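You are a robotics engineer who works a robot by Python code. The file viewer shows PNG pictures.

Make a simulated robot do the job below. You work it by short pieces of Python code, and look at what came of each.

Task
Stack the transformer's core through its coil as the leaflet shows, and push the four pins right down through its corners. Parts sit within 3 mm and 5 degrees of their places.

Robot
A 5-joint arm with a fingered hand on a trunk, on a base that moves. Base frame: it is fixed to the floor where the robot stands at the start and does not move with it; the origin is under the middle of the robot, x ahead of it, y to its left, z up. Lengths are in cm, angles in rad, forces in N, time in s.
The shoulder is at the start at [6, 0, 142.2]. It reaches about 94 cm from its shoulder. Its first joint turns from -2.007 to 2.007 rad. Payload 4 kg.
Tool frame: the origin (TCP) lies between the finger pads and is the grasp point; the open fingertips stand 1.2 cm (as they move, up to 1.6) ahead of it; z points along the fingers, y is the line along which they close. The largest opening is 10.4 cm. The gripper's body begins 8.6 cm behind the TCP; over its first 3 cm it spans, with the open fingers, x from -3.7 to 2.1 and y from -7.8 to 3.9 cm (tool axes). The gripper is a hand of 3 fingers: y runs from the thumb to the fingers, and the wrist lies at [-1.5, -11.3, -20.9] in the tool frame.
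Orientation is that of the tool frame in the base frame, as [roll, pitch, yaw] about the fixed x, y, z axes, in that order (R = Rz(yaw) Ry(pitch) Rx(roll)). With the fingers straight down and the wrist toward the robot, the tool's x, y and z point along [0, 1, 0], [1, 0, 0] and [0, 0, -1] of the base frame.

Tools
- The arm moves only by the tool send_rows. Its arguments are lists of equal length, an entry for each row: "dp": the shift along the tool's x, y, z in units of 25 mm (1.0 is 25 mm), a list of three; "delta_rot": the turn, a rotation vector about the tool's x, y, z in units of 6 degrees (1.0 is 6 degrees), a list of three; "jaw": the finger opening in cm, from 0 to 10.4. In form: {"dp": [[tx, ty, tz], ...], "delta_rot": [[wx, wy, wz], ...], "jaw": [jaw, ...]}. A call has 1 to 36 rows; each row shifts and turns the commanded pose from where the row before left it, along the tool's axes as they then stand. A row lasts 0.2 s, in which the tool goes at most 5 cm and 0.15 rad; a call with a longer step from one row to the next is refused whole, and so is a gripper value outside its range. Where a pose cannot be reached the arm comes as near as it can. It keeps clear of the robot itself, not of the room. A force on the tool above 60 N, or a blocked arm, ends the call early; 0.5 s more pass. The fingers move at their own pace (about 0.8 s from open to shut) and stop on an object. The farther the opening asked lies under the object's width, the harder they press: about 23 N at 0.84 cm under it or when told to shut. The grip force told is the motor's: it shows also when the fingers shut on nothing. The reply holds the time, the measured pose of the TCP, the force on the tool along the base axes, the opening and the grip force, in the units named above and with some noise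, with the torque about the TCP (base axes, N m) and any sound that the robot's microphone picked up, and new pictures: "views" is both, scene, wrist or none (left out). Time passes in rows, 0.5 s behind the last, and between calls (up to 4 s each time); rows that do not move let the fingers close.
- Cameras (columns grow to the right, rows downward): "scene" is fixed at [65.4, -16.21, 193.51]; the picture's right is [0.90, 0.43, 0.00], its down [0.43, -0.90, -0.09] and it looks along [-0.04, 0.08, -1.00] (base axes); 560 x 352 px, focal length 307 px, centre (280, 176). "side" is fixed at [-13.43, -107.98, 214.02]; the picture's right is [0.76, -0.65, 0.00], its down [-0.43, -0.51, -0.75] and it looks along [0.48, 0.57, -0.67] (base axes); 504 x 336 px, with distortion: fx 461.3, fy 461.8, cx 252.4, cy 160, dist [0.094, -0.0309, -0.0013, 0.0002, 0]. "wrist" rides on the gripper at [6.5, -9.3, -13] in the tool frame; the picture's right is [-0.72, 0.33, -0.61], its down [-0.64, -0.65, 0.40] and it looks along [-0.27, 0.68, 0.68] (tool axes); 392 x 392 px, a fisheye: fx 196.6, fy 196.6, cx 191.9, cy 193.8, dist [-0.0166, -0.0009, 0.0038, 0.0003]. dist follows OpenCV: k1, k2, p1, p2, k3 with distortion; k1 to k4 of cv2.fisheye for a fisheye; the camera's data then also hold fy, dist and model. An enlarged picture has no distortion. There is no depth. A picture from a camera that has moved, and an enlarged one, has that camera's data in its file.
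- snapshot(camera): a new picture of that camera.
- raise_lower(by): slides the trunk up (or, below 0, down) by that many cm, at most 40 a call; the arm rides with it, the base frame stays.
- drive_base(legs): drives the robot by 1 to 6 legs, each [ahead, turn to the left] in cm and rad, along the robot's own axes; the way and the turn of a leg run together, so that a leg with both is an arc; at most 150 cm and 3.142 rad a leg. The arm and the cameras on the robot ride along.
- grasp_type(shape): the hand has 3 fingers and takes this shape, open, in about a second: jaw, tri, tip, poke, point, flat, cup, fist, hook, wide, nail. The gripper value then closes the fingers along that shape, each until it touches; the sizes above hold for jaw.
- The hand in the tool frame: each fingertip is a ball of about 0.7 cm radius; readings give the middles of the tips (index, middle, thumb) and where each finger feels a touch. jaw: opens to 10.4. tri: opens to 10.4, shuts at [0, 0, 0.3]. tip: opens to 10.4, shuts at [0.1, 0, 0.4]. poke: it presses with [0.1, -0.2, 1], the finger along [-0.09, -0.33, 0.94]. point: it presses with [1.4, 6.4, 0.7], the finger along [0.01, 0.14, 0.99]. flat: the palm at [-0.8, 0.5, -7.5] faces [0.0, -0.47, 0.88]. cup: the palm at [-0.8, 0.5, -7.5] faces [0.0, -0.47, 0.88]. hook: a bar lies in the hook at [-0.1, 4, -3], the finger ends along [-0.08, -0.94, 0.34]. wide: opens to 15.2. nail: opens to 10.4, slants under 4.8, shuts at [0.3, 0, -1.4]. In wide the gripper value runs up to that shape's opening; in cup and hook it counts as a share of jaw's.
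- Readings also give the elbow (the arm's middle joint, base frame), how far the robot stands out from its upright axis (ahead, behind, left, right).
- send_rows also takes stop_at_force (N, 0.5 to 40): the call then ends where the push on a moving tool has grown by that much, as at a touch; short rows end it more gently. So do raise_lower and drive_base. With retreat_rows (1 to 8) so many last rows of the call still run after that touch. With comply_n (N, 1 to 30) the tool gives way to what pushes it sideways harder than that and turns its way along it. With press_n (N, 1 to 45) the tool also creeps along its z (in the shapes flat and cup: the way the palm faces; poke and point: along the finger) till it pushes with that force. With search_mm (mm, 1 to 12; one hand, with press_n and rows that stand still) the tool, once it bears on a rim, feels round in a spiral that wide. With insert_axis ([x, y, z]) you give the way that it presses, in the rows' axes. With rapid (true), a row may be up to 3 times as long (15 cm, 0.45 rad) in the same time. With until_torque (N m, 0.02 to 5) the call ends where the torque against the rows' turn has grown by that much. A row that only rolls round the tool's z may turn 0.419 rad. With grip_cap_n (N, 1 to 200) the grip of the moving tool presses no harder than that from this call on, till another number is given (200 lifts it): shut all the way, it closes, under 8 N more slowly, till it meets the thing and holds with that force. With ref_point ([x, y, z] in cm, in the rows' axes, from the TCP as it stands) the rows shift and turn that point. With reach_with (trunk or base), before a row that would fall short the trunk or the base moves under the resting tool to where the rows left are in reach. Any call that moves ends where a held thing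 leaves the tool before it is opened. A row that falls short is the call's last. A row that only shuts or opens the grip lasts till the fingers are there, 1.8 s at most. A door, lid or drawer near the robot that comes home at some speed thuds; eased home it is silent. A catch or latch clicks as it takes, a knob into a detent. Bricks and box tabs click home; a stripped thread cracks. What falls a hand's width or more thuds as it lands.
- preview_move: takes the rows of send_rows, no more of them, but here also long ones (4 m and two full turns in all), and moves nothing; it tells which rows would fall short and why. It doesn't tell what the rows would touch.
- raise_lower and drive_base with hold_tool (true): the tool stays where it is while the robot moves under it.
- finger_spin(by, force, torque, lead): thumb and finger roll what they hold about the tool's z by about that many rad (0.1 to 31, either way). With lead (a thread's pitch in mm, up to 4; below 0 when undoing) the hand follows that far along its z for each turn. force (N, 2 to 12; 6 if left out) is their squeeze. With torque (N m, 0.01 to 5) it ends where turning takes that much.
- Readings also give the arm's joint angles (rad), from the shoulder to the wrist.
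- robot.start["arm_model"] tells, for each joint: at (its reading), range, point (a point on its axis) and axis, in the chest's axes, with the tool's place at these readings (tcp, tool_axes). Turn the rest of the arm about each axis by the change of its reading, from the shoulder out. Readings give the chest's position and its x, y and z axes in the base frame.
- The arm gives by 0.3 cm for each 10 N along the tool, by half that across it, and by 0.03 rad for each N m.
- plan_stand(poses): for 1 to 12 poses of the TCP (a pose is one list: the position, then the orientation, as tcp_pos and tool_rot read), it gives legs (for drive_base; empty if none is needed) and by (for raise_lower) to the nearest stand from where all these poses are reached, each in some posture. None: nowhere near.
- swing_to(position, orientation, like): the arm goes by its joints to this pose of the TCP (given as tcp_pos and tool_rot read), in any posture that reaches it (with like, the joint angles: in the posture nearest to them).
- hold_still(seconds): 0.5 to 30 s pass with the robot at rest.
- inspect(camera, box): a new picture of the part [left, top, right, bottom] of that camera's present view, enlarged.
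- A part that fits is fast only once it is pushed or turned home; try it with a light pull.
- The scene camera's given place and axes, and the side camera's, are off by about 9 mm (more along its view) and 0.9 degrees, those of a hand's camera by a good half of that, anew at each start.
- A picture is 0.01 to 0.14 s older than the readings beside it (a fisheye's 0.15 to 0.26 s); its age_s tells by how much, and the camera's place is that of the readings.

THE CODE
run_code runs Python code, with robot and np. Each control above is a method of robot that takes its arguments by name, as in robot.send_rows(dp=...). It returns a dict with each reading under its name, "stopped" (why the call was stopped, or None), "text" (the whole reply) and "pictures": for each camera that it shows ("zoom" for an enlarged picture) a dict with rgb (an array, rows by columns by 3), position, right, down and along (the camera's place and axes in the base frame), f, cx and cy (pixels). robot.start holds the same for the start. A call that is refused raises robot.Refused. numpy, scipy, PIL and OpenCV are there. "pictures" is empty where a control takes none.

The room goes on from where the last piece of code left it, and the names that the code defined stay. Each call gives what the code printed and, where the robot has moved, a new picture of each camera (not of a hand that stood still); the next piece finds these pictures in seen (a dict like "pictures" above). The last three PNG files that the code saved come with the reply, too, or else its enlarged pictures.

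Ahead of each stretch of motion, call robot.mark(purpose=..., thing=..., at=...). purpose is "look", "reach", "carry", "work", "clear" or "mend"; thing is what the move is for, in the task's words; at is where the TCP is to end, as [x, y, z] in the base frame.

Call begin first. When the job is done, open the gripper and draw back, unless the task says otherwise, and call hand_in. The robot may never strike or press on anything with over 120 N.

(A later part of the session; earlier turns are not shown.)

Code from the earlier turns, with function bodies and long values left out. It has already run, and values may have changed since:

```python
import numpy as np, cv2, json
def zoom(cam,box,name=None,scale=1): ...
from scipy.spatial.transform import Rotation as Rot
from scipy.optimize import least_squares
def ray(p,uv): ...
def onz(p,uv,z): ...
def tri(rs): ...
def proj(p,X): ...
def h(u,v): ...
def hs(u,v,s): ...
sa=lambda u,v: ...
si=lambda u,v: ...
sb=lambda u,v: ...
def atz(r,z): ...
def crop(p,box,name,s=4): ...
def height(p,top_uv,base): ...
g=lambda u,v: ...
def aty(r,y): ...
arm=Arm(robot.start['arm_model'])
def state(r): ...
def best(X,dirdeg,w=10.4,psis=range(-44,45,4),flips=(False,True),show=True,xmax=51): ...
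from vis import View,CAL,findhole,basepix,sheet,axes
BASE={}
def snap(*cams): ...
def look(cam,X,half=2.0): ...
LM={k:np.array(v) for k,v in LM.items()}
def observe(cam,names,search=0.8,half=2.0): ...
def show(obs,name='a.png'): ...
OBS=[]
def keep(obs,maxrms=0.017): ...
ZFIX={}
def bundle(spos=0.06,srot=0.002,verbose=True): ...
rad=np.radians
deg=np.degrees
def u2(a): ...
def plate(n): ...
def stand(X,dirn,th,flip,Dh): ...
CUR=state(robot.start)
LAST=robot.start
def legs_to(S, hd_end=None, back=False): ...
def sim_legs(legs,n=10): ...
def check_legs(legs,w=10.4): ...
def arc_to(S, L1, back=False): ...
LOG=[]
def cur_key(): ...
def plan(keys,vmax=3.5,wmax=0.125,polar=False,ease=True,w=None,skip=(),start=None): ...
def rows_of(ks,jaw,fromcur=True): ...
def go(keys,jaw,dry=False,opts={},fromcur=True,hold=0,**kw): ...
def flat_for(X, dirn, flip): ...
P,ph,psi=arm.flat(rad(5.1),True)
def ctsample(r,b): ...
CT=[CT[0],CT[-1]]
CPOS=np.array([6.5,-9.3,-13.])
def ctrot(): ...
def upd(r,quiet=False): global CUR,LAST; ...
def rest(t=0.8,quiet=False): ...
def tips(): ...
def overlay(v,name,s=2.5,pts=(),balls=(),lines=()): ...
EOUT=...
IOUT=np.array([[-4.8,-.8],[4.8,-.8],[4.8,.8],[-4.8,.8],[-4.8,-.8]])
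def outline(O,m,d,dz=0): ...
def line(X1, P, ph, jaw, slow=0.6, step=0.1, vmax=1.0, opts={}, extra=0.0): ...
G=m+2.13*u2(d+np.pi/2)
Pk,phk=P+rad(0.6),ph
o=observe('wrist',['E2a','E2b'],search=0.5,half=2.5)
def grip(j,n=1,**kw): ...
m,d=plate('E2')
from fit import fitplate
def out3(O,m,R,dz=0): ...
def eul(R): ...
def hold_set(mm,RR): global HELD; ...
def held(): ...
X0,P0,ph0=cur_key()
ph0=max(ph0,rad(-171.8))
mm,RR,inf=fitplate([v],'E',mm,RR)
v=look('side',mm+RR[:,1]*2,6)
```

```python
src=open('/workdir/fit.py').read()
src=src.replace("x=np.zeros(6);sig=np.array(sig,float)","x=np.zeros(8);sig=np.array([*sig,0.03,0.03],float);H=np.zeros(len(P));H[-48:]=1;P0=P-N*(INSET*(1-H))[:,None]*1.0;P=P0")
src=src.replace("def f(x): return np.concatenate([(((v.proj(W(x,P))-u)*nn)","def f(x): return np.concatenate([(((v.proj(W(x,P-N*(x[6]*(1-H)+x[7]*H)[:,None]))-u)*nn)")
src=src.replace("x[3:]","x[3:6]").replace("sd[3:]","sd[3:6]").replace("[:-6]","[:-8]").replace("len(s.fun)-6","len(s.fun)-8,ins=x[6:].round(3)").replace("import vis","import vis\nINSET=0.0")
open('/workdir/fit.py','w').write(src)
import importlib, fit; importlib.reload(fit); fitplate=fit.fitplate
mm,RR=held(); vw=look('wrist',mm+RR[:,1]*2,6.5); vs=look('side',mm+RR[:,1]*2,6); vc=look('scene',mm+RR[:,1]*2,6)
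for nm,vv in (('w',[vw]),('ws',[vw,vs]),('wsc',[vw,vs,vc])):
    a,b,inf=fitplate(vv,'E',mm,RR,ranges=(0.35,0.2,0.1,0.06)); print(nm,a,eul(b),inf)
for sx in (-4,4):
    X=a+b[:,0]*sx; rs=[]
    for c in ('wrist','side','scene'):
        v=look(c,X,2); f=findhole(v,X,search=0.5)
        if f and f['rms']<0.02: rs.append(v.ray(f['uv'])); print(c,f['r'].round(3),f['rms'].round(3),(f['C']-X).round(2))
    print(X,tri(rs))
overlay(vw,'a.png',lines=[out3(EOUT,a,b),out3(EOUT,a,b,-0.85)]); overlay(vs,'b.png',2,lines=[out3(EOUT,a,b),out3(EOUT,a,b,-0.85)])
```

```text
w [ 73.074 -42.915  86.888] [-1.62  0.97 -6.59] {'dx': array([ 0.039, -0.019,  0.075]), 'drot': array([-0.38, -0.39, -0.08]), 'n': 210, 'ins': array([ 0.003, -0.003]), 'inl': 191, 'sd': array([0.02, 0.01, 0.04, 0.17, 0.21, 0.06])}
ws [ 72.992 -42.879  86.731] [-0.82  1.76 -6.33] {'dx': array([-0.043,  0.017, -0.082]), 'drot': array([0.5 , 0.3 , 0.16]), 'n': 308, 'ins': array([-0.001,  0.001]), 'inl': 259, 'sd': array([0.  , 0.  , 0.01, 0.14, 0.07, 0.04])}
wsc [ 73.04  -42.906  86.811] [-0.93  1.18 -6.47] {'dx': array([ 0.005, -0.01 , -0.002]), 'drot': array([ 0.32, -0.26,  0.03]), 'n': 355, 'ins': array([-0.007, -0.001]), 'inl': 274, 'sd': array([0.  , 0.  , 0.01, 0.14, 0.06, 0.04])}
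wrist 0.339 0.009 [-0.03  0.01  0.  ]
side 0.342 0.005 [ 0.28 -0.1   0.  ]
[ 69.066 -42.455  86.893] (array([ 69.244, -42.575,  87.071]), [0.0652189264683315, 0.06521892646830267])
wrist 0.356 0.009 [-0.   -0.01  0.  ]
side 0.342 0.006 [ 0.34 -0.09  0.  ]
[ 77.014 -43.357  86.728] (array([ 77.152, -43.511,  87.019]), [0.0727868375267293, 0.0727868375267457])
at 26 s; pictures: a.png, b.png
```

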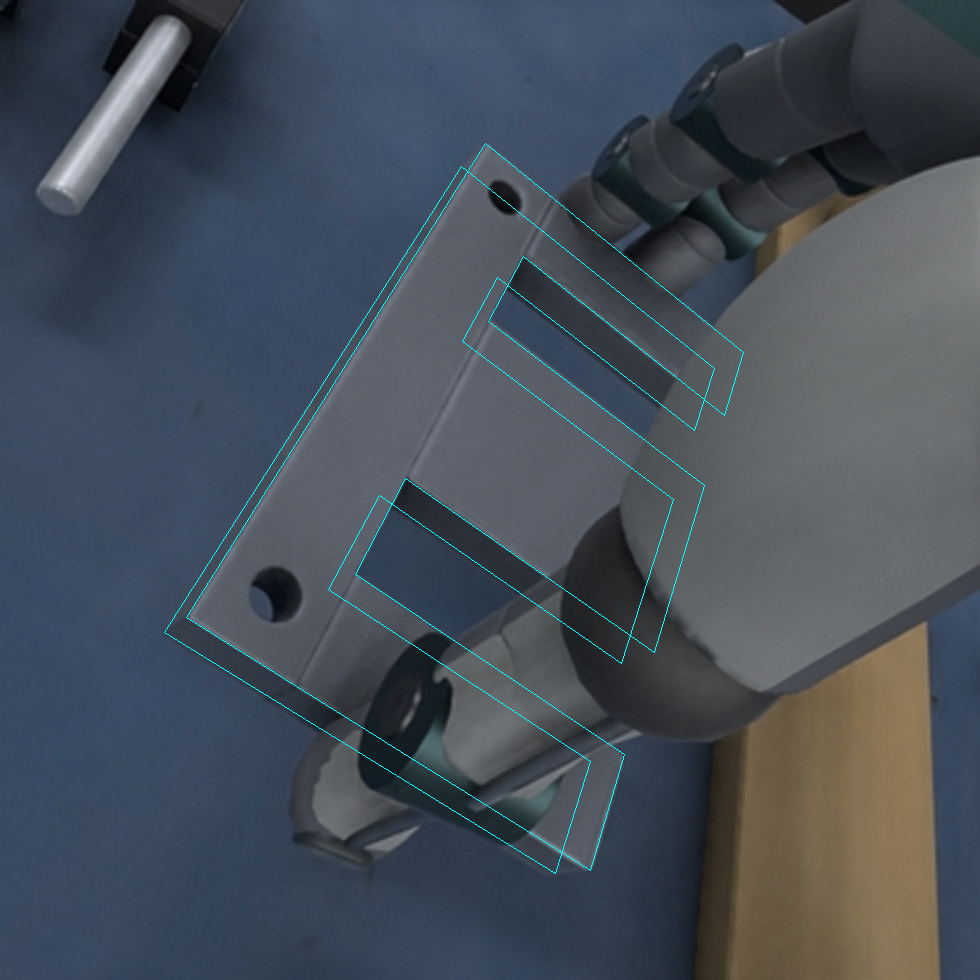

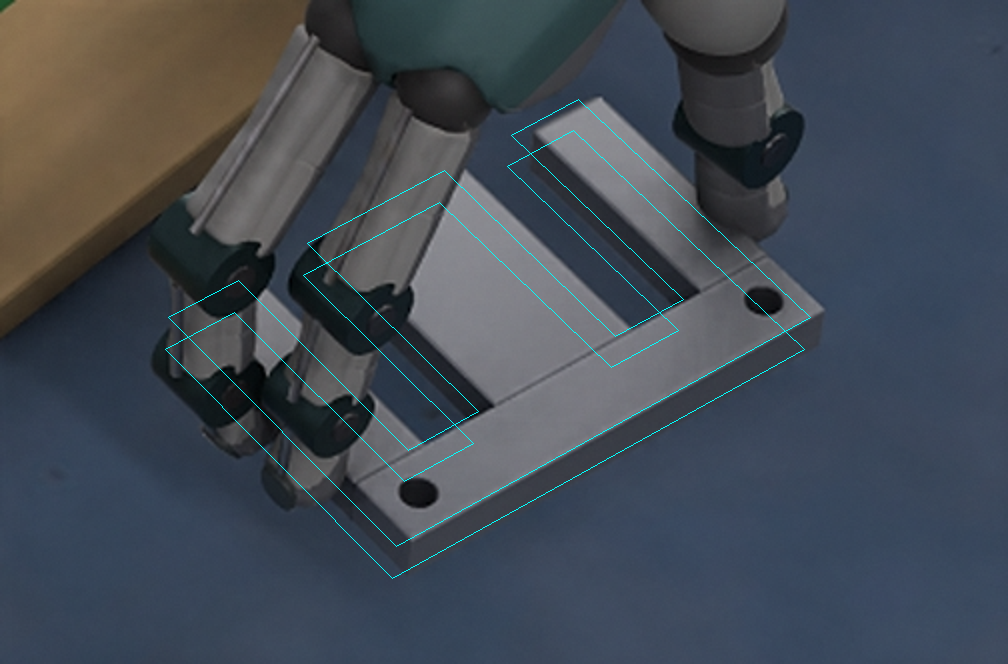

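```python
import re
for t in LOG: print(re.findall(r'time: (\S+)',t)[0],re.findall(r'tcp_pos: (.*)',t)[0],re.findall(r'tool_rot: (.*)',t)[0],re.findall(r'joint angles: (.*)',t)[0],re.findall(r'chest position: (.*)',t)[0],re.findall(r'heading: (.*)',t)[0])
for c in CT: print(c[0],deg(c[1].as_rotvec()))
print(arm.fk(CUR['q'],CUR['S'],CUR['hd'])[0],CUR['X'],CUR['Xr'])
```

```text
4.9 [40.75, -66.63, 95.52] [2.648, -0.04, 0.098] [0.572, 1.696, 0.0, 2.316, 0.0, -2.011, 0.044] [32.01, -33.85, 142.23] [31.93, -34.0, -0.88]
10.8 [68.14, -47.07, 96.92] [-2.511, -0.086, -3.113] [-0.74, 1.054, 0.0, 2.059, 0.0, 0.115, -1.742] [32.06, -33.9, 142.23] [31.92, -33.99, -0.882]
13.8 [73.32, -40.85, 87.4] [3.139, -0.092, -1.698] [-0.876, 1.517, 0.0, 1.286, 0.0, 0.993, -2.99] [32.1, -33.95, 142.19] [31.92, -33.99, -0.882]
14.3 [73.31, -40.86, 87.41] [3.14, -0.094, -1.7] [-0.876, 1.517, 0.0, 1.29, 0.0, 0.99, -2.988] [32.1, -33.95, 142.19] [31.92, -33.99, -0.882]
14.8 [73.31, -40.86, 87.41] [3.141, -0.094, -1.7] [-0.876, 1.515, 0.0, 1.29, 0.0, 0.99, -2.986] [32.1, -33.95, 142.19] [31.92, -33.99, -0.882]
15.3 [73.31, -40.86, 87.41] [3.141, -0.094, -1.7] [-0.876, 1.515, 0.0, 1.29, 0.0, 0.99, -2.986] [32.1, -33.95, 142.19] [31.92, -33.99, -0.882]
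15.3 [73.31, -40.86, 87.41] [3.141, -0.094, -1.7] [-0.876, 1.515, 0.0, 1.29, 0.0, 0.99, -2.986] [32.1, -33.95, 142.19] [31.92, -33.99, -0.882]
19.7 [73.46, -40.91, 81.43] [3.135, -0.087, -1.694] [-0.873, 1.71, 0.0, 1.059, 0.0, 1.03, -2.998] [32.09, -33.95, 142.19] [31.92, -33.99, -0.882]
20.5 [73.47, -40.88, 81.43] [3.135, -0.087, -1.694] [-0.874, 1.71, 0.0, 1.059, 0.0, 1.03, -2.997] [32.09, -33.95, 142.19] [31.92, -33.99, -0.882]
21.0 [73.51, -40.92, 81.47] [3.121, -0.088, -1.691] [-0.873, 1.724, 0.0, 1.033, 0.0, 1.056, -3.0] [32.09, -33.95, 142.19] [31.92, -33.99, -0.882]
22.1 [73.51, -40.92, 81.52] [3.123, -0.088, -1.692] [-0.873, 1.723, 0.0, 1.037, 0.0, 1.054, -3.0] [32.07, -33.94, 142.19] [31.92, -33.99, -0.882]
22.9 [73.48, -40.81, 81.45] [3.123, -0.088, -1.692] [-0.873, 1.721, 0.0, 1.038, 0.0, 1.052, -3.002] [32.08, -33.94, 142.19] [31.92, -33.99, -0.882]
24.7 [73.49, -40.87, 87.42] [3.123, -0.088, -1.69] [-0.874, 1.527, 0.0, 1.265, 0.0, 1.018, -3.0] [32.12, -33.95, 142.19] [31.92, -33.99, -0.882]
25.5 [73.47, -40.87, 87.4] [3.123, -0.09, -1.69] [-0.874, 1.529, 0.0, 1.264, 0.0, 1.019, -3.0] [32.12, -33.95, 142.19] [31.92, -33.99, -0.882]
[  6.536  -9.446 -12.746] [-38.795  47.921 134.468]
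[  6.397  -9.599 -12.721] [-38.96   47.974 134.293]
[  6.408  -9.484 -12.955] [-38.794  47.976 134.347]
[  6.333  -9.287 -12.777] [-38.991  47.995 134.297]
[ 73.552 -40.895  87.354] [ 73.459 -40.696  87.183] [ 73.47 -40.87  87.4 ]
at 26 s; pictures: none, as the robot has not moved
```

```python
pids=sorted({o['pid'] for o in OBS if o['pid']>=0}); print(pids)
for pid,dv in zip(pids,[(-0.01,-0.02,0.145),(-0.03,-0.035,0.065),(-0.15,-0.04,0.14),(-0.09,-0.02,0.03)]):
    for o in OBS:
        if o['pid']==pid: o['og']=o['og']+dv
bundle(spos=0.09,srot=0.0017)
def fixbase():
    b=dict(BASE['wrist']); Rg=CUR['R']@ctrot(); BASE['wrist_given']=BASE['wrist']; BASE['wpose']=(CUR['X']+CUR['R']@CPOS,Rg)
def upd(r,quiet=False,pred=None,wp=0.6):
    global CUR,LAST
    LAST=r; CUR=state(r); LOG.append(r['text']); snap('wrist'); b=BASE['wrist']
    Rc=axes(b)@ctrot().T; Xc=b['position']-Rc@CPOS; Xf,Rf=arm.fk(CUR['q'],CUR['S'],CUR['hd'])
    X=(CUR['X']+Xc+0.7*Xf)/2.7; R=Rot.from_matrix([CUR['R'],Rc,Rf]).mean([1,1,0.7]).as_matrix(); CUR['meas']=X
    if pred is not None and np.linalg.norm(pred[0]-X)<0.4 and Rot.from_matrix(R.T@pred[1]).magnitude()<0.008:
        X=wp*pred[0]+(1-wp)*X; R=Rot.from_matrix([pred[1],R]).mean([wp,1-wp]).as_matrix()
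    CUR['X'],CUR['R']=X,R
    if not quiet:
        A,P,ph=arm.ang(CUR['R'],CUR['hd']-CUR['q'][0])
        print('t',r['time'],'X',CUR['X'].round(2),'A,P,ph',deg([A,P,ph]).round(2),'F',r['wrist_force'],'open',r['opening'],'grip',r['grasp_force'],'S',CUR['S'].round(1),'hd',deg(CUR['hd']).round(1),'stop',r['stopped'])
        known={'stopped','text','pictures','time','tcp_pos','tool_rot','wrist_force','wrist_torque','opening','grasp_force','shape','fingertips','joint angles','elbow','trunk travel left (down, up)','robot x, y, heading','stands out','chest position','chest axes',"joints allow a turn about the tool's z of"}
        ex={k:v for k,v in r.items() if k not in known and not k.startswith('stopped in')}
        if ex: print('   ',ex)
    return r
def rest(t=0.7,quiet=False,pred=None):
    r=upd(robot.hold_still(seconds=t),quiet,pred or (CUR['X'],CUR['R']),wp=0.6)
    s=state(r)
    if np.linalg.norm(s['X']-rest.last)>3: ctsample(r,BASE['wrist']); rest.last=s['X']
    return r
rest.last=CUR['X']
_look=look
def look(cam,X,half=2.0):
    v=_look(cam,X,half)
    if v is not None and cam=='wrist': v.og=CUR['X']+CUR['R']@CPOS; v.Rg=CUR['R']@ctrot()
    return v
def send(ks,jaw,opts={},hold=0,quiet=False):
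    rw=rows_of(ks,jaw)
    for i in range(hold): rw['dp'].append([0,0,0]); rw['delta_rot'].append([0,0,0]); rw['jaw'].append(rw['jaw'][-1])
    n=len(rw['dp']); parts=int(np.ceil(n/36)); sz=int(np.ceil(n/parts))
    for i in range(0,n,sz):
        r=robot.send_rows(**{k:v[i:i+sz] for k,v in rw.items()},**opts)
        if r['stopped']: break
    free=not r['stopped'] and not any(k in opts for k in ('press_n','comply_n'))
    upd(r,quiet,(ks[-1]['X'],ks[-1]['R']) if free else None,wp=0.8)
    if not quiet: print('   miss',(CUR['meas']-ks[-1]['X']).round(2),deg(Rot.from_matrix(CUR['R']@ks[-1]['R'].T).as_rotvec()).round(2))
    return r
def go(keys,jaw,dry=False,opts={},hold=0,minclear=1.0,**kw):
    ks,info=plan(keys,**kw); print(info)
    if isinstance(jaw,tuple): jaw=np.linspace(jaw[0],jaw[1],len(ks))[1:]
    if dry:
        print(robot.preview_move(**{k:v[:36] for k,v in rows_of(ks,jaw).items()})['text']); return ks
    assert info['ok'] and info['clear'][0]>=minclear
    return send(ks,jaw,opts,hold)
def line(X1,P,ph,jaw,slow=0.6,step=0.1,vmax=1.0,opts={},hold=0):
    X0,P0,ph0=cur_key(); X1=np.array(X1,float); L=np.linalg.norm(X1-X0); u=(X1-X0)/L
    s=[L]; st=step
    while s[-1]>1e-6:
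        if L-s[-1]>=slow-1e-6: st=min(st*2,vmax)
        s.append(max(s[-1]-st,0))
    s=np.array(s[::-1]); fr=np.clip(s/max(L-slow,0.5*L),0,1)
    ks=[arm.ik(X0+u*a,P0+(P-P0)*b,ph0+(ph-ph0)*b,CUR['S'],CUR['hd']) for a,b in zip(s,fr)]
    assert all(k['ok'] for k in ks[1:])
    return send(ks,jaw,opts,hold)
def grip(j,n=1,**kw): return upd(robot.send_rows(dp=[[0,0,0]]*n,delta_rot=[[0,0,0]]*n,jaw=[j]*n,**kw),pred=(CUR['X'],CUR['R']))
upd(LAST)
mm,RR=held(); vw=look('wrist',mm+RR[:,1]*2,6.5); a,b,inf=fitplate([vw],'E',mm,RR,ranges=(0.35,0.2,0.1,0.06)); print(a,eul(b),inf); hold_set(a,b)
vs=look('side',mm+RR[:,1]*2,6); overlay(vs,'b.png',2,lines=[out3(EOUT,a,b)])
def coil():
    H=np.array([LM[k] for k in ('Hnr','Hfr','Hnl','Hfl')]); v=H[1]-H[0]+H[3]-H[2]; return H.mean(0),np.arctan2(v[1],v[0])
def tool_for(m,R):
    Rt=R@HELD[1].T; return m-Rt@HELD[0],Rt
C,dc=coil(); TH=0.85
Xt,Rt=tool_for(C+3.2*u2(dc+np.pi/2)+[0,0,TH],Rz(dc+np.pi)); A,P,ph=arm.ang(Rt,0.1); W=Xt+Rt@arm.w
print(Xt,deg([A,P,ph]),[(W-D*u2(A)).round(1) for D in (45,50,53,56)])
```

```text
[1, 2, 4, 5]
scene [-0.565 -0.2   -0.534] [ 0.207 -0.311 -0.145] rms 0.002
side [-0.051 -0.119  0.287] [-0.201 -0.069  0.283] rms 0.003
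wrist [0.136 0.362 0.273] [-0.571  0.722 -0.285] rms 0.005
pose [0.05 0.11 0.07 0.07] [0.08 0.08 0.03 0.02]
E1a [ 67.929 -21.037  80.995] [0.08 0.07 0.05] | E1b [ 75.835 -19.807  81.005] [0.08 0.08 0.05] | E2a [ 69.282 -42.665  81.007] [0.07 0.07 0.04] | E2b [ 77.225 -43.581  81.009] [0.07 0.08 0.05] | E3a [ 92.326 -13.915  81.008] [0.09 0.11 0.05] | E3b [ 92.781 -21.903  81.006] [0.08 0.11 0.05] | Hfl [58.569 18.681 83.   ] [0.15 0.09 0.07] | Hfr [58.919 12.291 83.003] [0.13 0.09 0.06] | Hnl [50.575 18.243 82.992] [0.15 0.1  0.07] | Hnr [50.927 11.852 82.993] [0.13 0.09 0.07] | I1a [ 94.129 -31.228  81.012] [0.08 0.11 0.05] | I1b [ 96.982 -38.703  81.007] [0.08 0.12 0.05] | I2a [87.123 23.72  81.008] [0.16 0.12 0.05] | I2b [94.209 27.428 81.007] [0.17 0.13 0.05] | I3a [90.218 -0.424 81.008] [0.11 0.11 0.05] | I3b [94.681  6.211 81.004] [0.13 0.12 0.05] | 
t 25.5 X [ 73.49 -40.81  87.31] A,P,ph [  -0.38  128.39 -171.78] F [0.6, 0.2, -3.9] open 9.2 grip 18.5 S [ 35.9 -38.6 142.2] hd -50.6 stop None
    {'mean force': [-0.03, 0.23, -3.63], 'touch': [[0.53, 4.8, 0.35], [-1.11, 4.8, 0.4], [0.03, -4.85, 0.15]]}
[ 73.114 -43.02   86.9  ] [-1.6   1.23 -6.55] {'dx': array([ 0.05 , -0.005, -0.037]), 'drot': array([-0.3 , -0.11, -0.03]), 'n': 214, 'ins': array([ 0.001, -0.001]), 'inl': 185, 'sd': array([0.02, 0.01, 0.04, 0.2 , 0.23, 0.06])}
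[54.583 16.238 84.318] [ 7.373 52.978  5.79 ] [array([ -1.2,   7.1, 105.1]), array([ -6.2,   6.5, 105.1]), array([ -9.1,   6.1, 105.1]), array([-12.1,   5.7, 105.1])]
at 26 s; pictures: b.png
```

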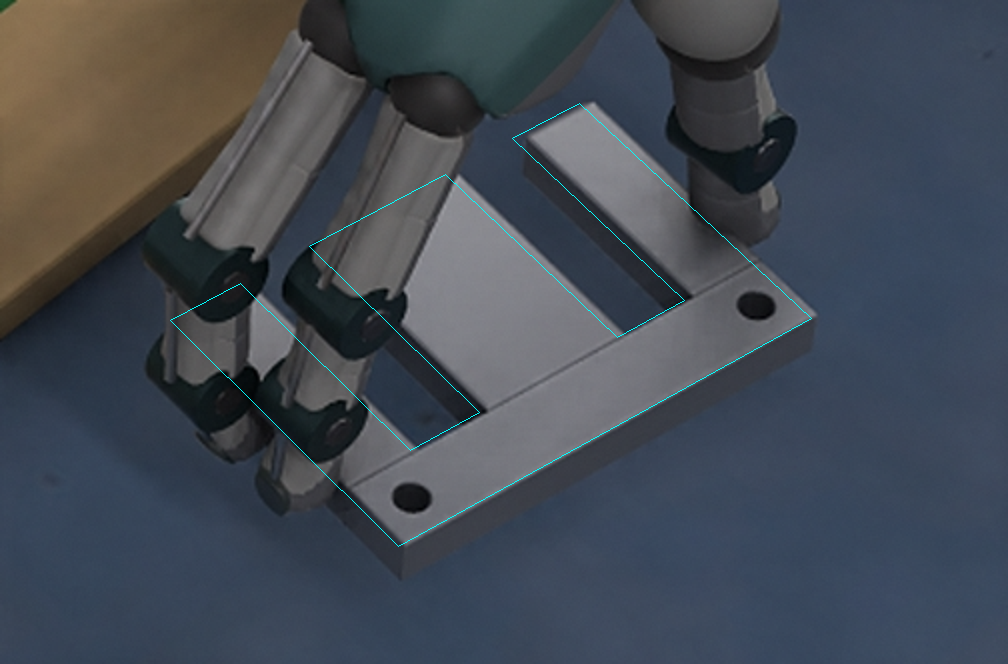

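```python
X0,P0,ph0=cur_key()
robot.mark(purpose='carry',thing='E plate for layer 1',at=[72.,-39.,96.])
go([(np.array([72,-39,96.]),P0-rad(6),ph0+rad(10))],8.5,vmax=2.5)
SP=W-53*u2(rad(8.5)); print(SP)
for L1 in (-5,-10,-20): 
    lg=arc_to(SP,L1,back=True); print(lg,check_legs(lg))
```

```text
{'n': 5, 'ok': True, 'clear': (8.2, 'rods'), 'zmin': np.float64(87.31), 'Dmax': np.float64(60.4), 'q': array([-0.94,  1.21,  0.  ,  1.66,  0.  ,  0.84, -2.82])}
t 26.9 X [ 71.99 -39.01  96.01] A,P,ph [   3.38  122.37 -161.75] F [0.6, 0.3, -3.8] open 9.2 grip 18.2 S [ 35.9 -38.6 142.2] hd -50.6 stop None
    {'touch': [[0.6, 4.8, 0.4], [-1.11, 4.74, 0.41], [-0.03, -4.82, 0.18]]}
   miss [-0.05 -0.04  0.06] [-0.01 -0.02 -0.03]
[ -8.99    5.08  105.134]
[[-5.0, 0.12858165935906188], [-57.69940402929407, 0.0]] {'arm': (7.0, 'rail'), 'shelf': np.float64(4.1), 'col': np.float64(8.6), 'leg': np.float64(28.2), 'S': array([ -8.99,   5.08, 142.19]), 'hd': np.float64(-43.2), 'tcp': array([26.9,  9.3, 96.1])}
[[-10.0, 0.13479006965106902], [-52.71280283932404, 0.0]] {'arm': (7.0, 'rail'), 'shelf': np.float64(4.2), 'col': np.float64(8.9), 'leg': np.float64(28.0), 'S': array([ -8.99,   5.08, 142.19]), 'hd': np.float64(-42.8), 'tcp': array([26.8,  9.5, 96.1])}
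[[-20.0, 0.14919166876189718], [-42.74108521979249, 0.0]] {'arm': (7.0, 'rail'), 'shelf': np.float64(4.2), 'col': np.float64(9.5), 'leg': np.float64(27.6), 'S': array([ -8.99,   5.08, 142.19]), 'hd': np.float64(-42.0), 'tcp': array([26.8, 10. , 96.1])}
at 27 s; pictures: scene, wrist, side
```

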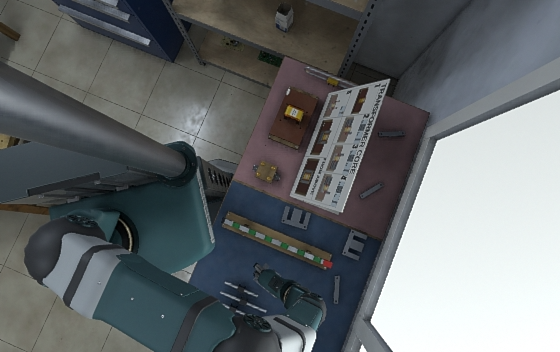

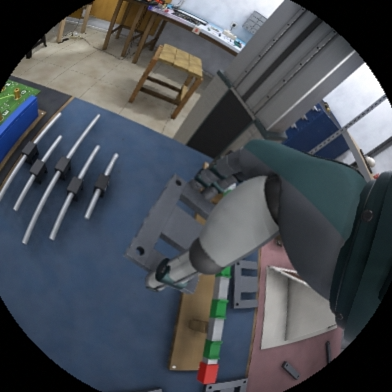

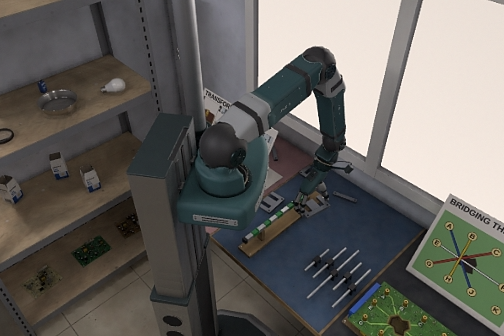

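```python
rest(quiet=True)
o=observe('wrist',['E1a','E1b','E3a','E3b','I1a','I1b','I2a','I2b','I3a','I3b','Hfr','Hnr'],search=0.7,half=2.5); show(o,'c.png')
for a in o: print(a['k'],(a['C']-LM[a['k']]).round(2),a['rms'].round(3))
keep(o,0.013); bundle(spos=0.09,srot=0.0017)
snap('scene','side')
v=look('scene',np.array([-10,43,5.]),35); overlay(v,'a.png',2,lines=[np.array([[-60,41.,z],[40,46,z]]) for z in (0,12)]+[np.array([[-13.4+30*np.cos(a),9.2+30*np.sin(a),12] for a in np.linspace(0,6.29,50)])])
v=look('side',np.array([5,43,5.]),35); overlay(v,'b.png',2,lines=[np.array([[-60,41.,z],[40,46,z]]) for z in (0,12)]+[np.array([[-13.4+30*np.cos(a),9.2+30*np.sin(a),12] for a in np.linspace(0,6.29,50)])])
```

```text
E1a [ 0.04 -0.04  0.  ] 0.027
E1b [ 0.02 -0.04  0.  ] 0.003
E3a [ 0.03 -0.01  0.  ] 0.007
E3b [0.05 0.02 0.  ] 0.006
I2a [-0.02 -0.21  0.  ] 0.017
I2b [-0.07 -0.23  0.  ] 0.016
I3a [-0.   -0.07  0.  ] 0.008
I3b [-0.   -0.05  0.  ] 0.012
scene [-0.603 -0.209 -0.533] [ 0.199 -0.294 -0.169] rms 0.002
side [-0.037 -0.105  0.279] [-0.197 -0.075  0.257] rms 0.004
wrist [0.115 0.376 0.278] [-0.546  0.776 -0.307] rms 0.006
pose [0.05 0.12 0.07 0.07 0.02] [0.06 0.05 0.03 0.02 0.07]
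E1a [ 67.933 -21.042  80.997] [0.07 0.07 0.05] | E1b [ 75.838 -19.81   81.008] [0.08 0.08 0.05] | E2a [ 69.295 -42.669  81.009] [0.07 0.07 0.04] | E2b [ 77.237 -43.583  81.015] [0.07 0.08 0.05] | E3a [ 92.329 -13.909  81.015] [0.09 0.11 0.05] | E3b [ 92.786 -21.897  81.017] [0.08 0.11 0.05] | Hfl [58.556 18.673 82.995] [0.14 0.09 0.07] | Hfr [58.909 12.283 82.998] [0.13 0.09 0.06] | Hnl [50.563 18.232 82.986] [0.14 0.09 0.07] | Hnr [50.918 11.841 82.987] [0.13 0.09 0.07] | I1a [ 94.139 -31.223  81.019] [0.08 0.11 0.05] | I1b [ 96.995 -38.696  81.014] [0.08 0.11 0.05] | I2a [87.11  23.724 81.014] [0.16 0.12 0.05] | I2b [94.194 27.435 81.013] [0.17 0.13 0.05] | I3a [90.214 -0.419 81.009] [0.11 0.11 0.05] | I3b [94.676  6.218 81.011] [0.12 0.12 0.05] |
at 28 s; pictures: scene, wrist, side, c.png, a.png, b.png
```

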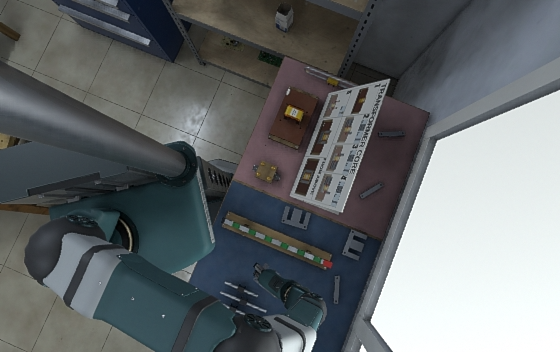

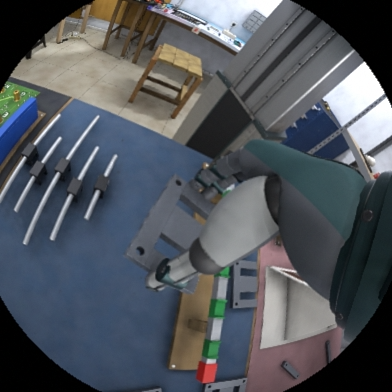

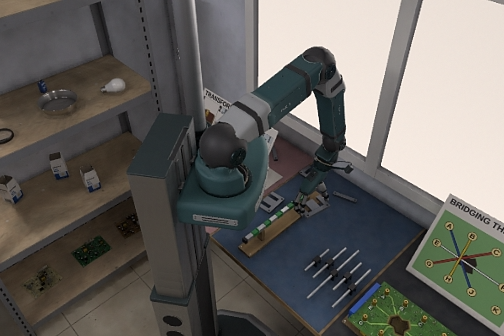

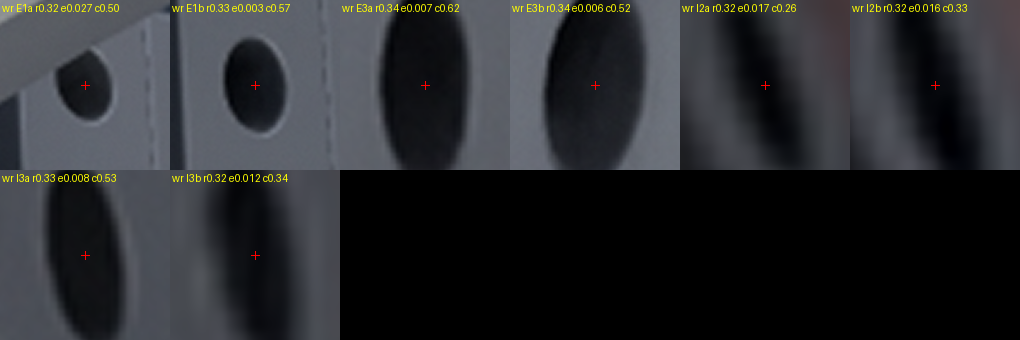

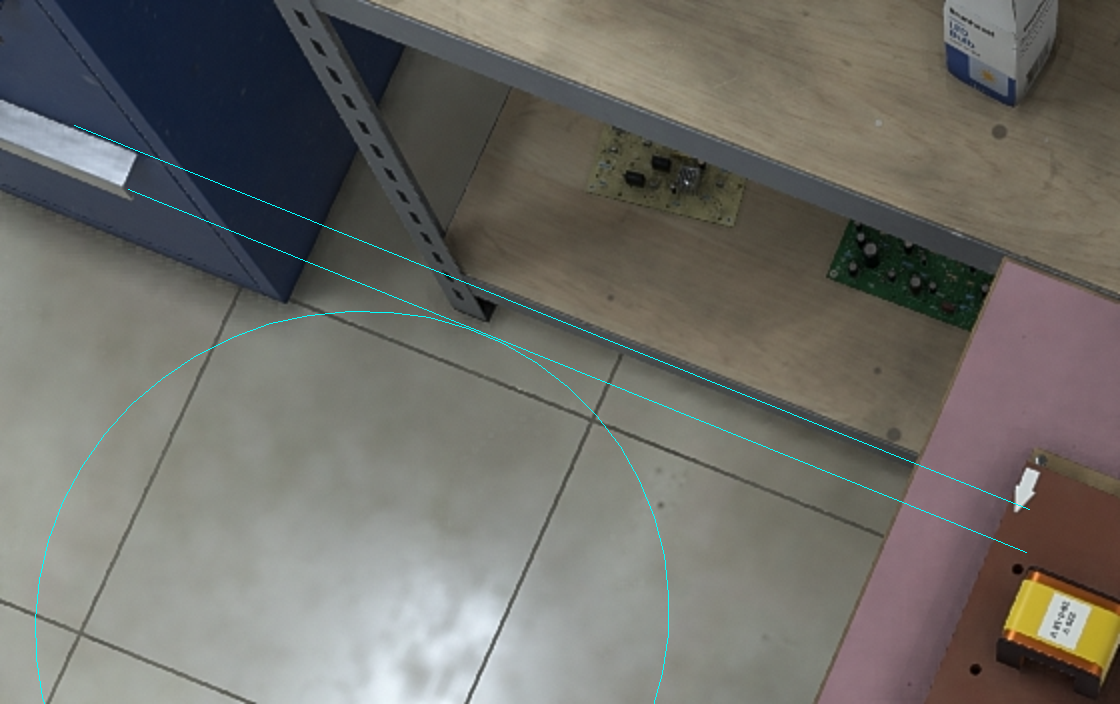

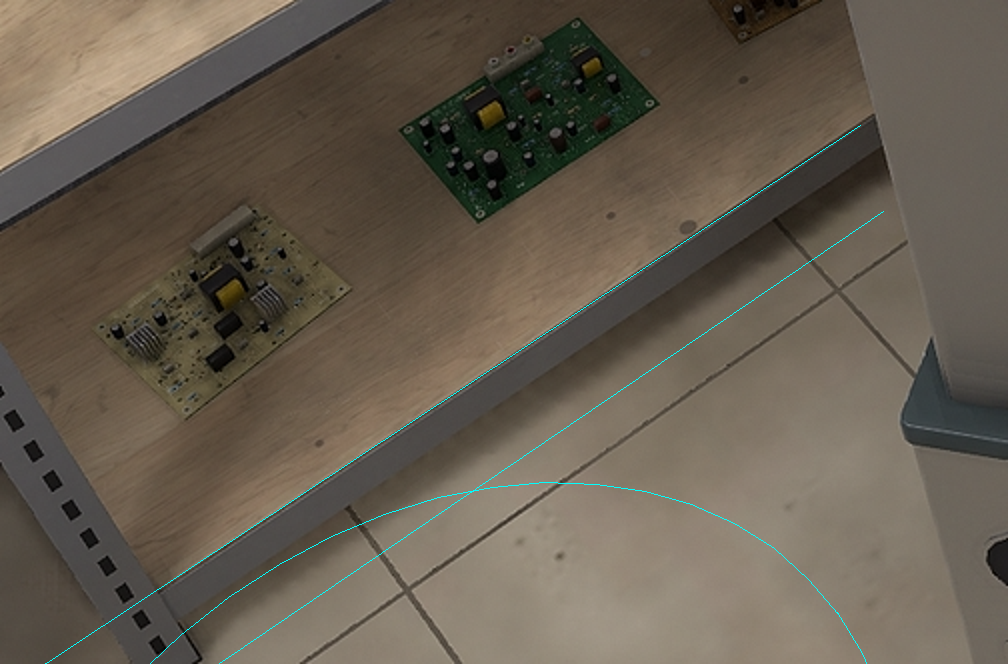

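```python
SP=np.array([-8.3,4.9,142.]); lg=arc_to(SP,-10,back=True); ck=check_legs(lg); print(lg,ck)
robot.mark(purpose='carry',thing='E plate for layer 1',at=[float(x) for x in ck['tcp']])
r=upd(robot.drive_base(legs=lg))
Xt,Rt=tool_for(C+3.2*u2(dc+np.pi/2)+[0,0,TH],Rz(dc+np.pi)); A,P,ph=arm.ang(Rt,0.1); print(deg(A),deg(arm.ik(Xt,P,ph,CUR['S'],CUR['hd'])['A']))
```

```text
[[-10.0, 0.12809428398463443], [-52.087018904066525, 0.0]] {'arm': (7.0, 'rail'), 'shelf': np.float64(4.4), 'col': np.float64(8.9), 'leg': np.float64(27.8), 'S': array([ -8.3,   4.9, 142.2]), 'hd': np.float64(-43.2), 'tcp': array([27.5,  9. , 96.1])}
t 31.4 X [28.16  8.31 95.98] A,P,ph [   9.89  122.53 -161.8 ] F [0.3, 0.5, -2.7] open 9.19 grip 18.7 S [ -7.7   4.6 142.2] hd -43.9 stop None
    {'touch': [[0.58, 4.76, 0.37], [-1.15, 4.85, 0.41], [-0.02, -4.73, 0.2]]}
7.3730951896157695 8.894713808845356
at 31 s; pictures: scene, wrist, side
```

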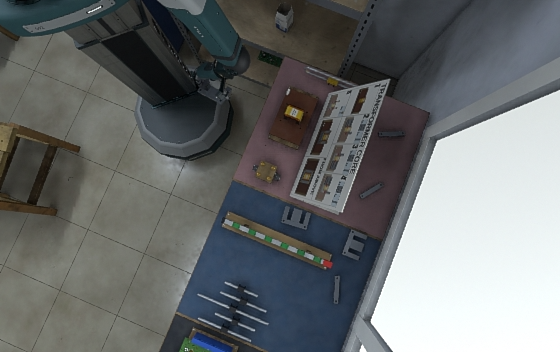

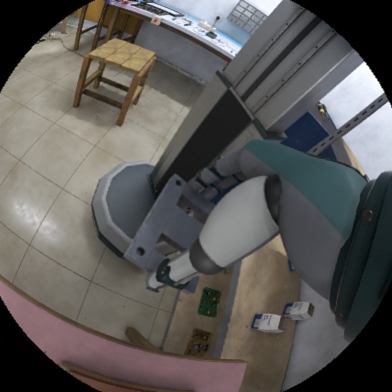

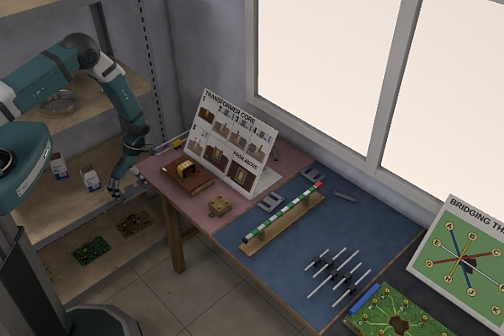

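```python
def solve(m,Rw,wts=(1,3,3),x0=None):
    # tool pose that puts the held plate's hole-middle at m and its axes nearest Rw (weights: about long axis, cross axis, normal)
    Xt,Rt=tool_for(m,Rw); d=Xt-CUR['S']; A,P,ph=arm.ang(Rt,np.arctan2(d[1],d[0])); wts=np.array(wts,float)
    def kk(x):
        X=Xt
        for i in range(4): k=arm.ik(X,x[0],x[1],CUR['S'],CUR['hd']); X=m-k['R']@HELD[0]
        return arm.ik(X,x[0],x[1],CUR['S'],CUR['hd'])
    e=lambda x:Rot.from_matrix(Rw.T@kk(x)['R']@HELD[1]).as_rotvec()
    s=least_squares(lambda x:e(x)*wts,[P,ph] if x0 is None else x0); k=kk(s.x); k['err']=deg(e(s.x)).round(2); return k
C,dc=coil(); ey=u2(dc+np.pi/2); ex=u2(dc); up=np.array([0,0,1.])
k=solve(C+8.6*ey+(TH+1.5)*up,Rz(dc+np.pi),(1,3,1.5)); print(k['X'],deg([k['P'],k['ph']]),k['err'],k['D'])
keys=[(np.array([42,17,97.]),rad(85),rad(-70)),(k['X']+[-1,0.3,6.5],k['P']+rad(4),k['ph']-rad(8)),(k['X'],k['P'],k['ph'])]
robot.mark(purpose='carry',thing='E plate for layer 1',at=k['X'].tolist())
go(keys,8.5,polar=True,vmax=2.5,wmax=0.11,skip=('plate',),minclear=0.5); rest()
mm,RR=held(); print(mm,eul(RR))
vw=look('wrist',mm+RR[:,1]*3,8); a,b,inf=fitplate([vw],'E',mm,RR,ranges=(0.35,0.2,0.1,0.06)); print(a,eul(b),inf)
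snap('scene','side'); H4=np.array([LM[k] for k in ('Hnr','Hfr','Hnl','Hfl')])
overlay(vw,'a.png',lines=[out3(EOUT,a,b)],pts=H4)
vs=look('side',mm+RR[:,1]*5,7); overlay(vs,'b.png',2,lines=[out3(EOUT,a,b)],pts=H4)
vc=look('scene',mm+RR[:,1]*4,7); overlay(vc,'c.png',2,lines=[out3(EOUT,a,b)],pts=H4)
```

```text
[54.321 21.595 85.67 ] [52.597 11.789] [-3.65 -0.08  1.18] 63.547391120514625
{'n': 32, 'ok': True, 'clear': (1.8, 'coil'), 'zmin': np.float64(85.67), 'Dmax': np.float64(63.5), 'q': array([-1.  ,  1.63,  0.  ,  1.07,  0.  , -0.2 ,  0.21])}
t 38.3 X [54.33 21.61 85.66] A,P,ph [13.36 52.58 11.77] F [0.8, 0.7, -2.9] open 9.12 grip 16.5 S [ -7.8   4.7 142.1] hd -43.9 stop None
    {'touch': [[0.59, 4.66, 0.43], [-1.11, 4.64, 0.44], [-0.12, -4.9, 0.38]]}
   miss [ 0.05  0.1  -0.03] [-0.01 -0.01  0.02]
t 39.0 X [54.35 21.64 85.67] A,P,ph [13.37 52.55 11.71] F [0.4, 0.4, -3.3] open 9.06 grip 17.2 S [ -7.8   4.7 142.1] hd -43.9 stop None
    {'mean force': [-0.18, -0.14, -3.46], 'touch': [[0.58, 4.7, 0.47], [-1.09, 4.65, 0.35], [0.0, -4.89, 0.39]]}
[54.284 23.888 85.337] [  -3.61    0.01 -175.58]
[54.186 23.858 85.213] [  -2.45    0.67 -175.75] {'dx': array([-0.099, -0.03 , -0.125]), 'drot': array([-1.1 , -0.74, -0.18]), 'n': 209, 'ins': array([ 0.007, -0.003]), 'inl': 201, 'sd': array([0.03, 0.01, 0.05, 0.23, 0.31, 0.07])}
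at 39 s; pictures: scene, wrist, side, a.png, b.png, c.png
```

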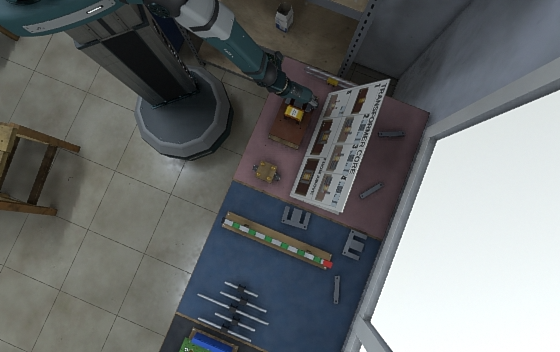

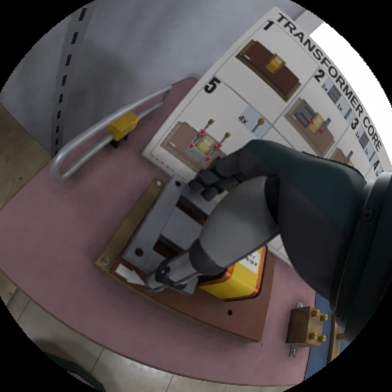

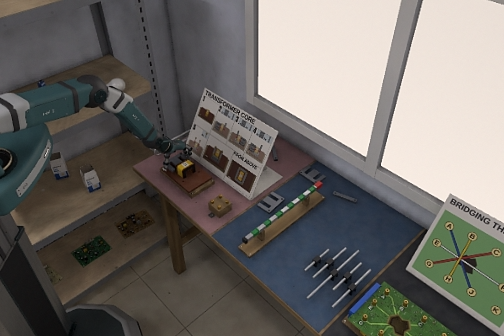

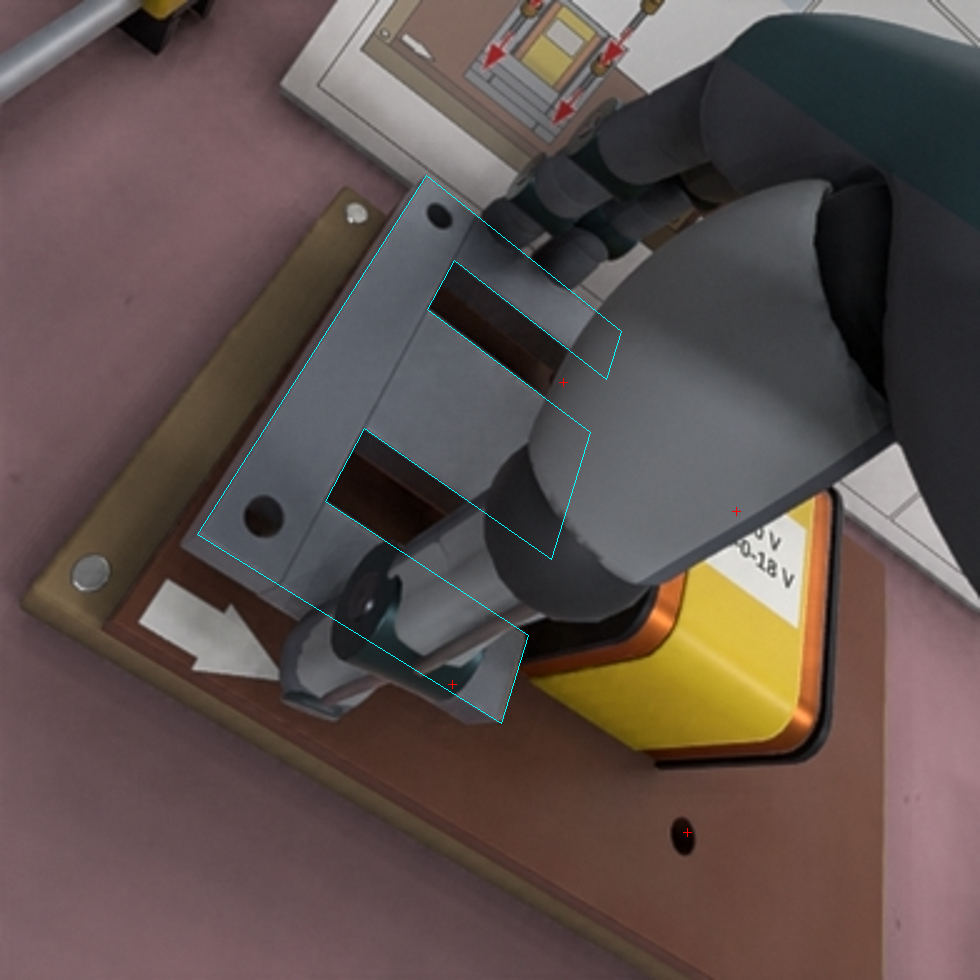

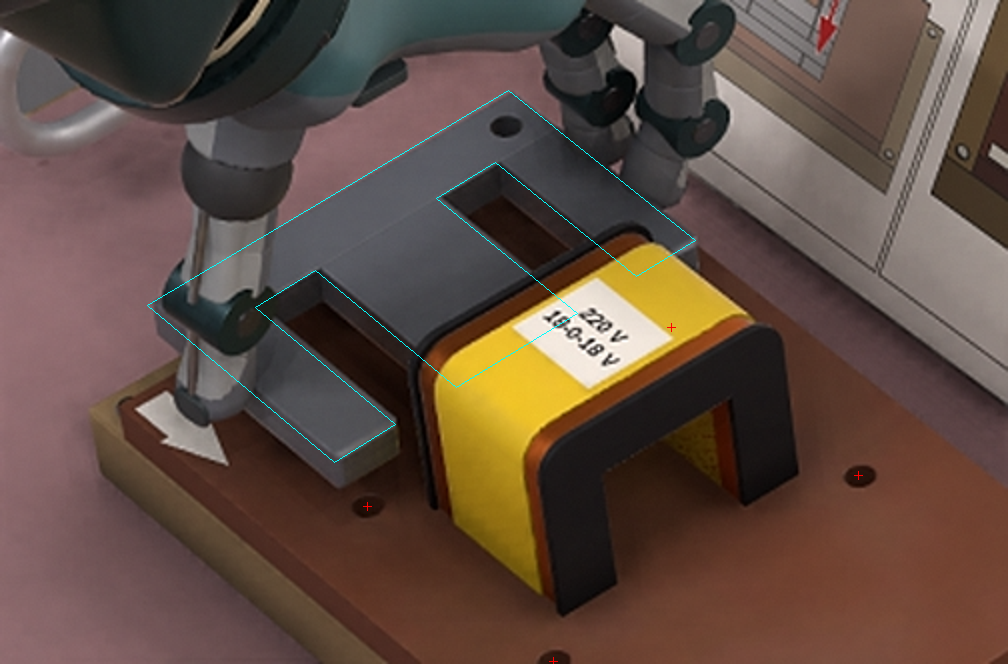

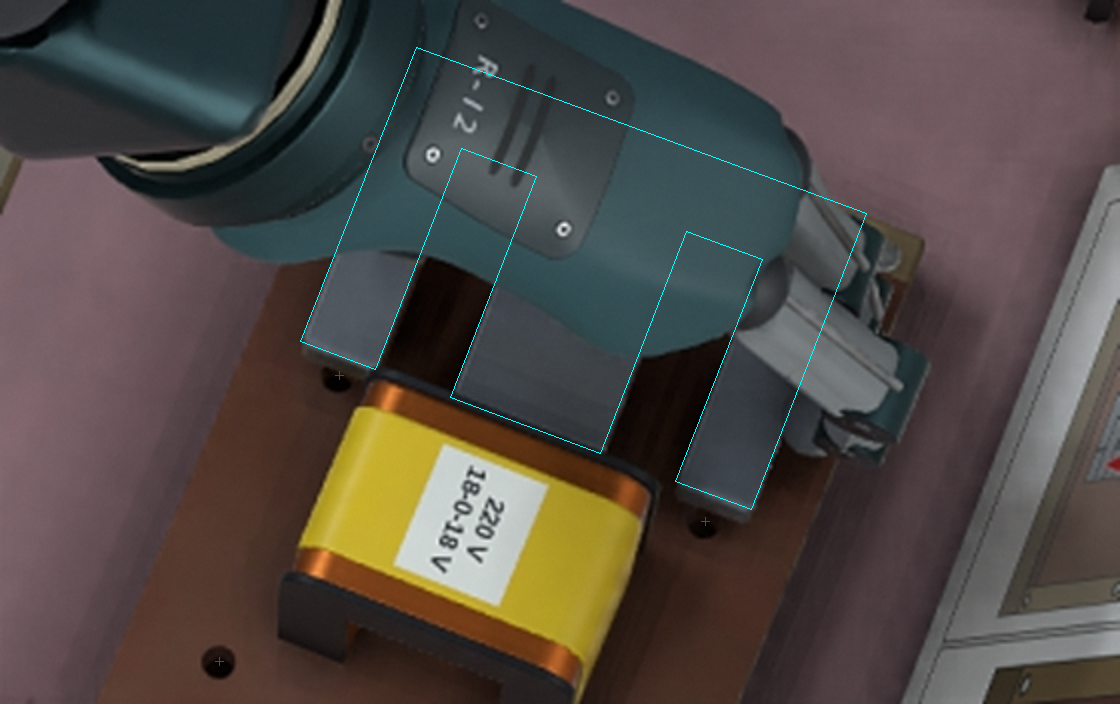

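```python
def coilsph():
    C,dc=coil(); P=[[*(C+Rz(dc)@np.array([x,y,z])),1.05] for x in np.linspace(-2.2,2.2,5) for y in np.linspace(-1.4,1.4,4) for z in (3.7,)]
    P+=[[*(C+Rz(dc)@np.array([x,y,z])),0.8] for x in (-2.4,2.4) for y in np.linspace(-1.6,1.6,5) for z in (0.7,1.5,2.3,3.1)]
    return np.array(P)
def handocc():
    H=handsph(LAST['opening']).copy(); H[:,3]*=0.9; return np.hstack([CUR['X']+H[:,:3]@CUR['R'].T,H[:,3:]])
def rel(m,R):
    C,dc=coil(); return (Rz(dc).T@(m-C)).round(3),eul(Rz(dc).T@R)
def measure(kind,names=('a.png','b.png','c.png'),half=7):
    mm,RR=held(); cen=mm+RR[:,1]*(2.4 if kind=='E' else 0)
    vw=look('wrist',cen,6.5); a,b,inf=fitplate([vw],kind,mm,RR,sig=(.3,.3,.3,.05,.05,.05),ranges=(0.3,0.2,0.1,0.06)); print('wrist',rel(a,b),inf)
    snap('scene','side'); vs=look('side',cen,half); vc=look('scene',cen,half)
    a2,b2,inf=fitplate([vs,vc],kind,a,b,sig=(.05,.05,.05,.003,.003,.002),ranges=(0.2,0.1,0.08),occl=np.vstack([coilsph(),handocc()])); print('fixed',rel(a2,b2),inf)
    O=EOUT if kind=='E' else IOUT
    for v,n,s,(p,q) in zip((vw,vs,vc),names,(2.5,2,2),((a,b),(a2,b2),(a2,b2))):
        if n: overlay(v,n,s,lines=[out3(O,p,q)],pts=H4)
    return (a,b),(a2,b2)
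w_,f_=measure('E')
o=observe('wrist',['Hnr'],search=0.5); print([(a['k'],(a['C']-LM[a['k']]).round(3)) for a in o]); print(LAST['fingertips'])
```

```text
wrist (array([-0.046,  8.612,  2.169]), array([  -2.49,    0.99, -178.84])) {'dx': array([-0.07 , -0.035, -0.177]), 'drot': array([-1.04, -1.06, -0.1 ]), 'n': 214, 'ins': array([0.009, 0.   ]), 'inl': 200, 'sd': array([0.02, 0.01, 0.04, 0.19, 0.25, 0.06])}
fixed (array([-0.037,  8.535,  2.276]), array([  -2.41,   -0.06, -178.84])) {'dx': array([ 0.013, -0.076,  0.107]), 'drot': array([-0.16,  1.04,  0.  ]), 'n': 233, 'ins': array([-0.006, -0.011]), 'inl': 214, 'sd': array([0.01, 0.01, 0.01, 0.16, 0.07, 0.07])}
[('Hnr', array([-0.114,  0.095,  0.   ]))]
[[0.59, 5.12, 0.4], [-1.11, 5.21, 0.48], [0.01, -5.4, 0.32]]
at 39 s; pictures: a.png, b.png, c.png
```

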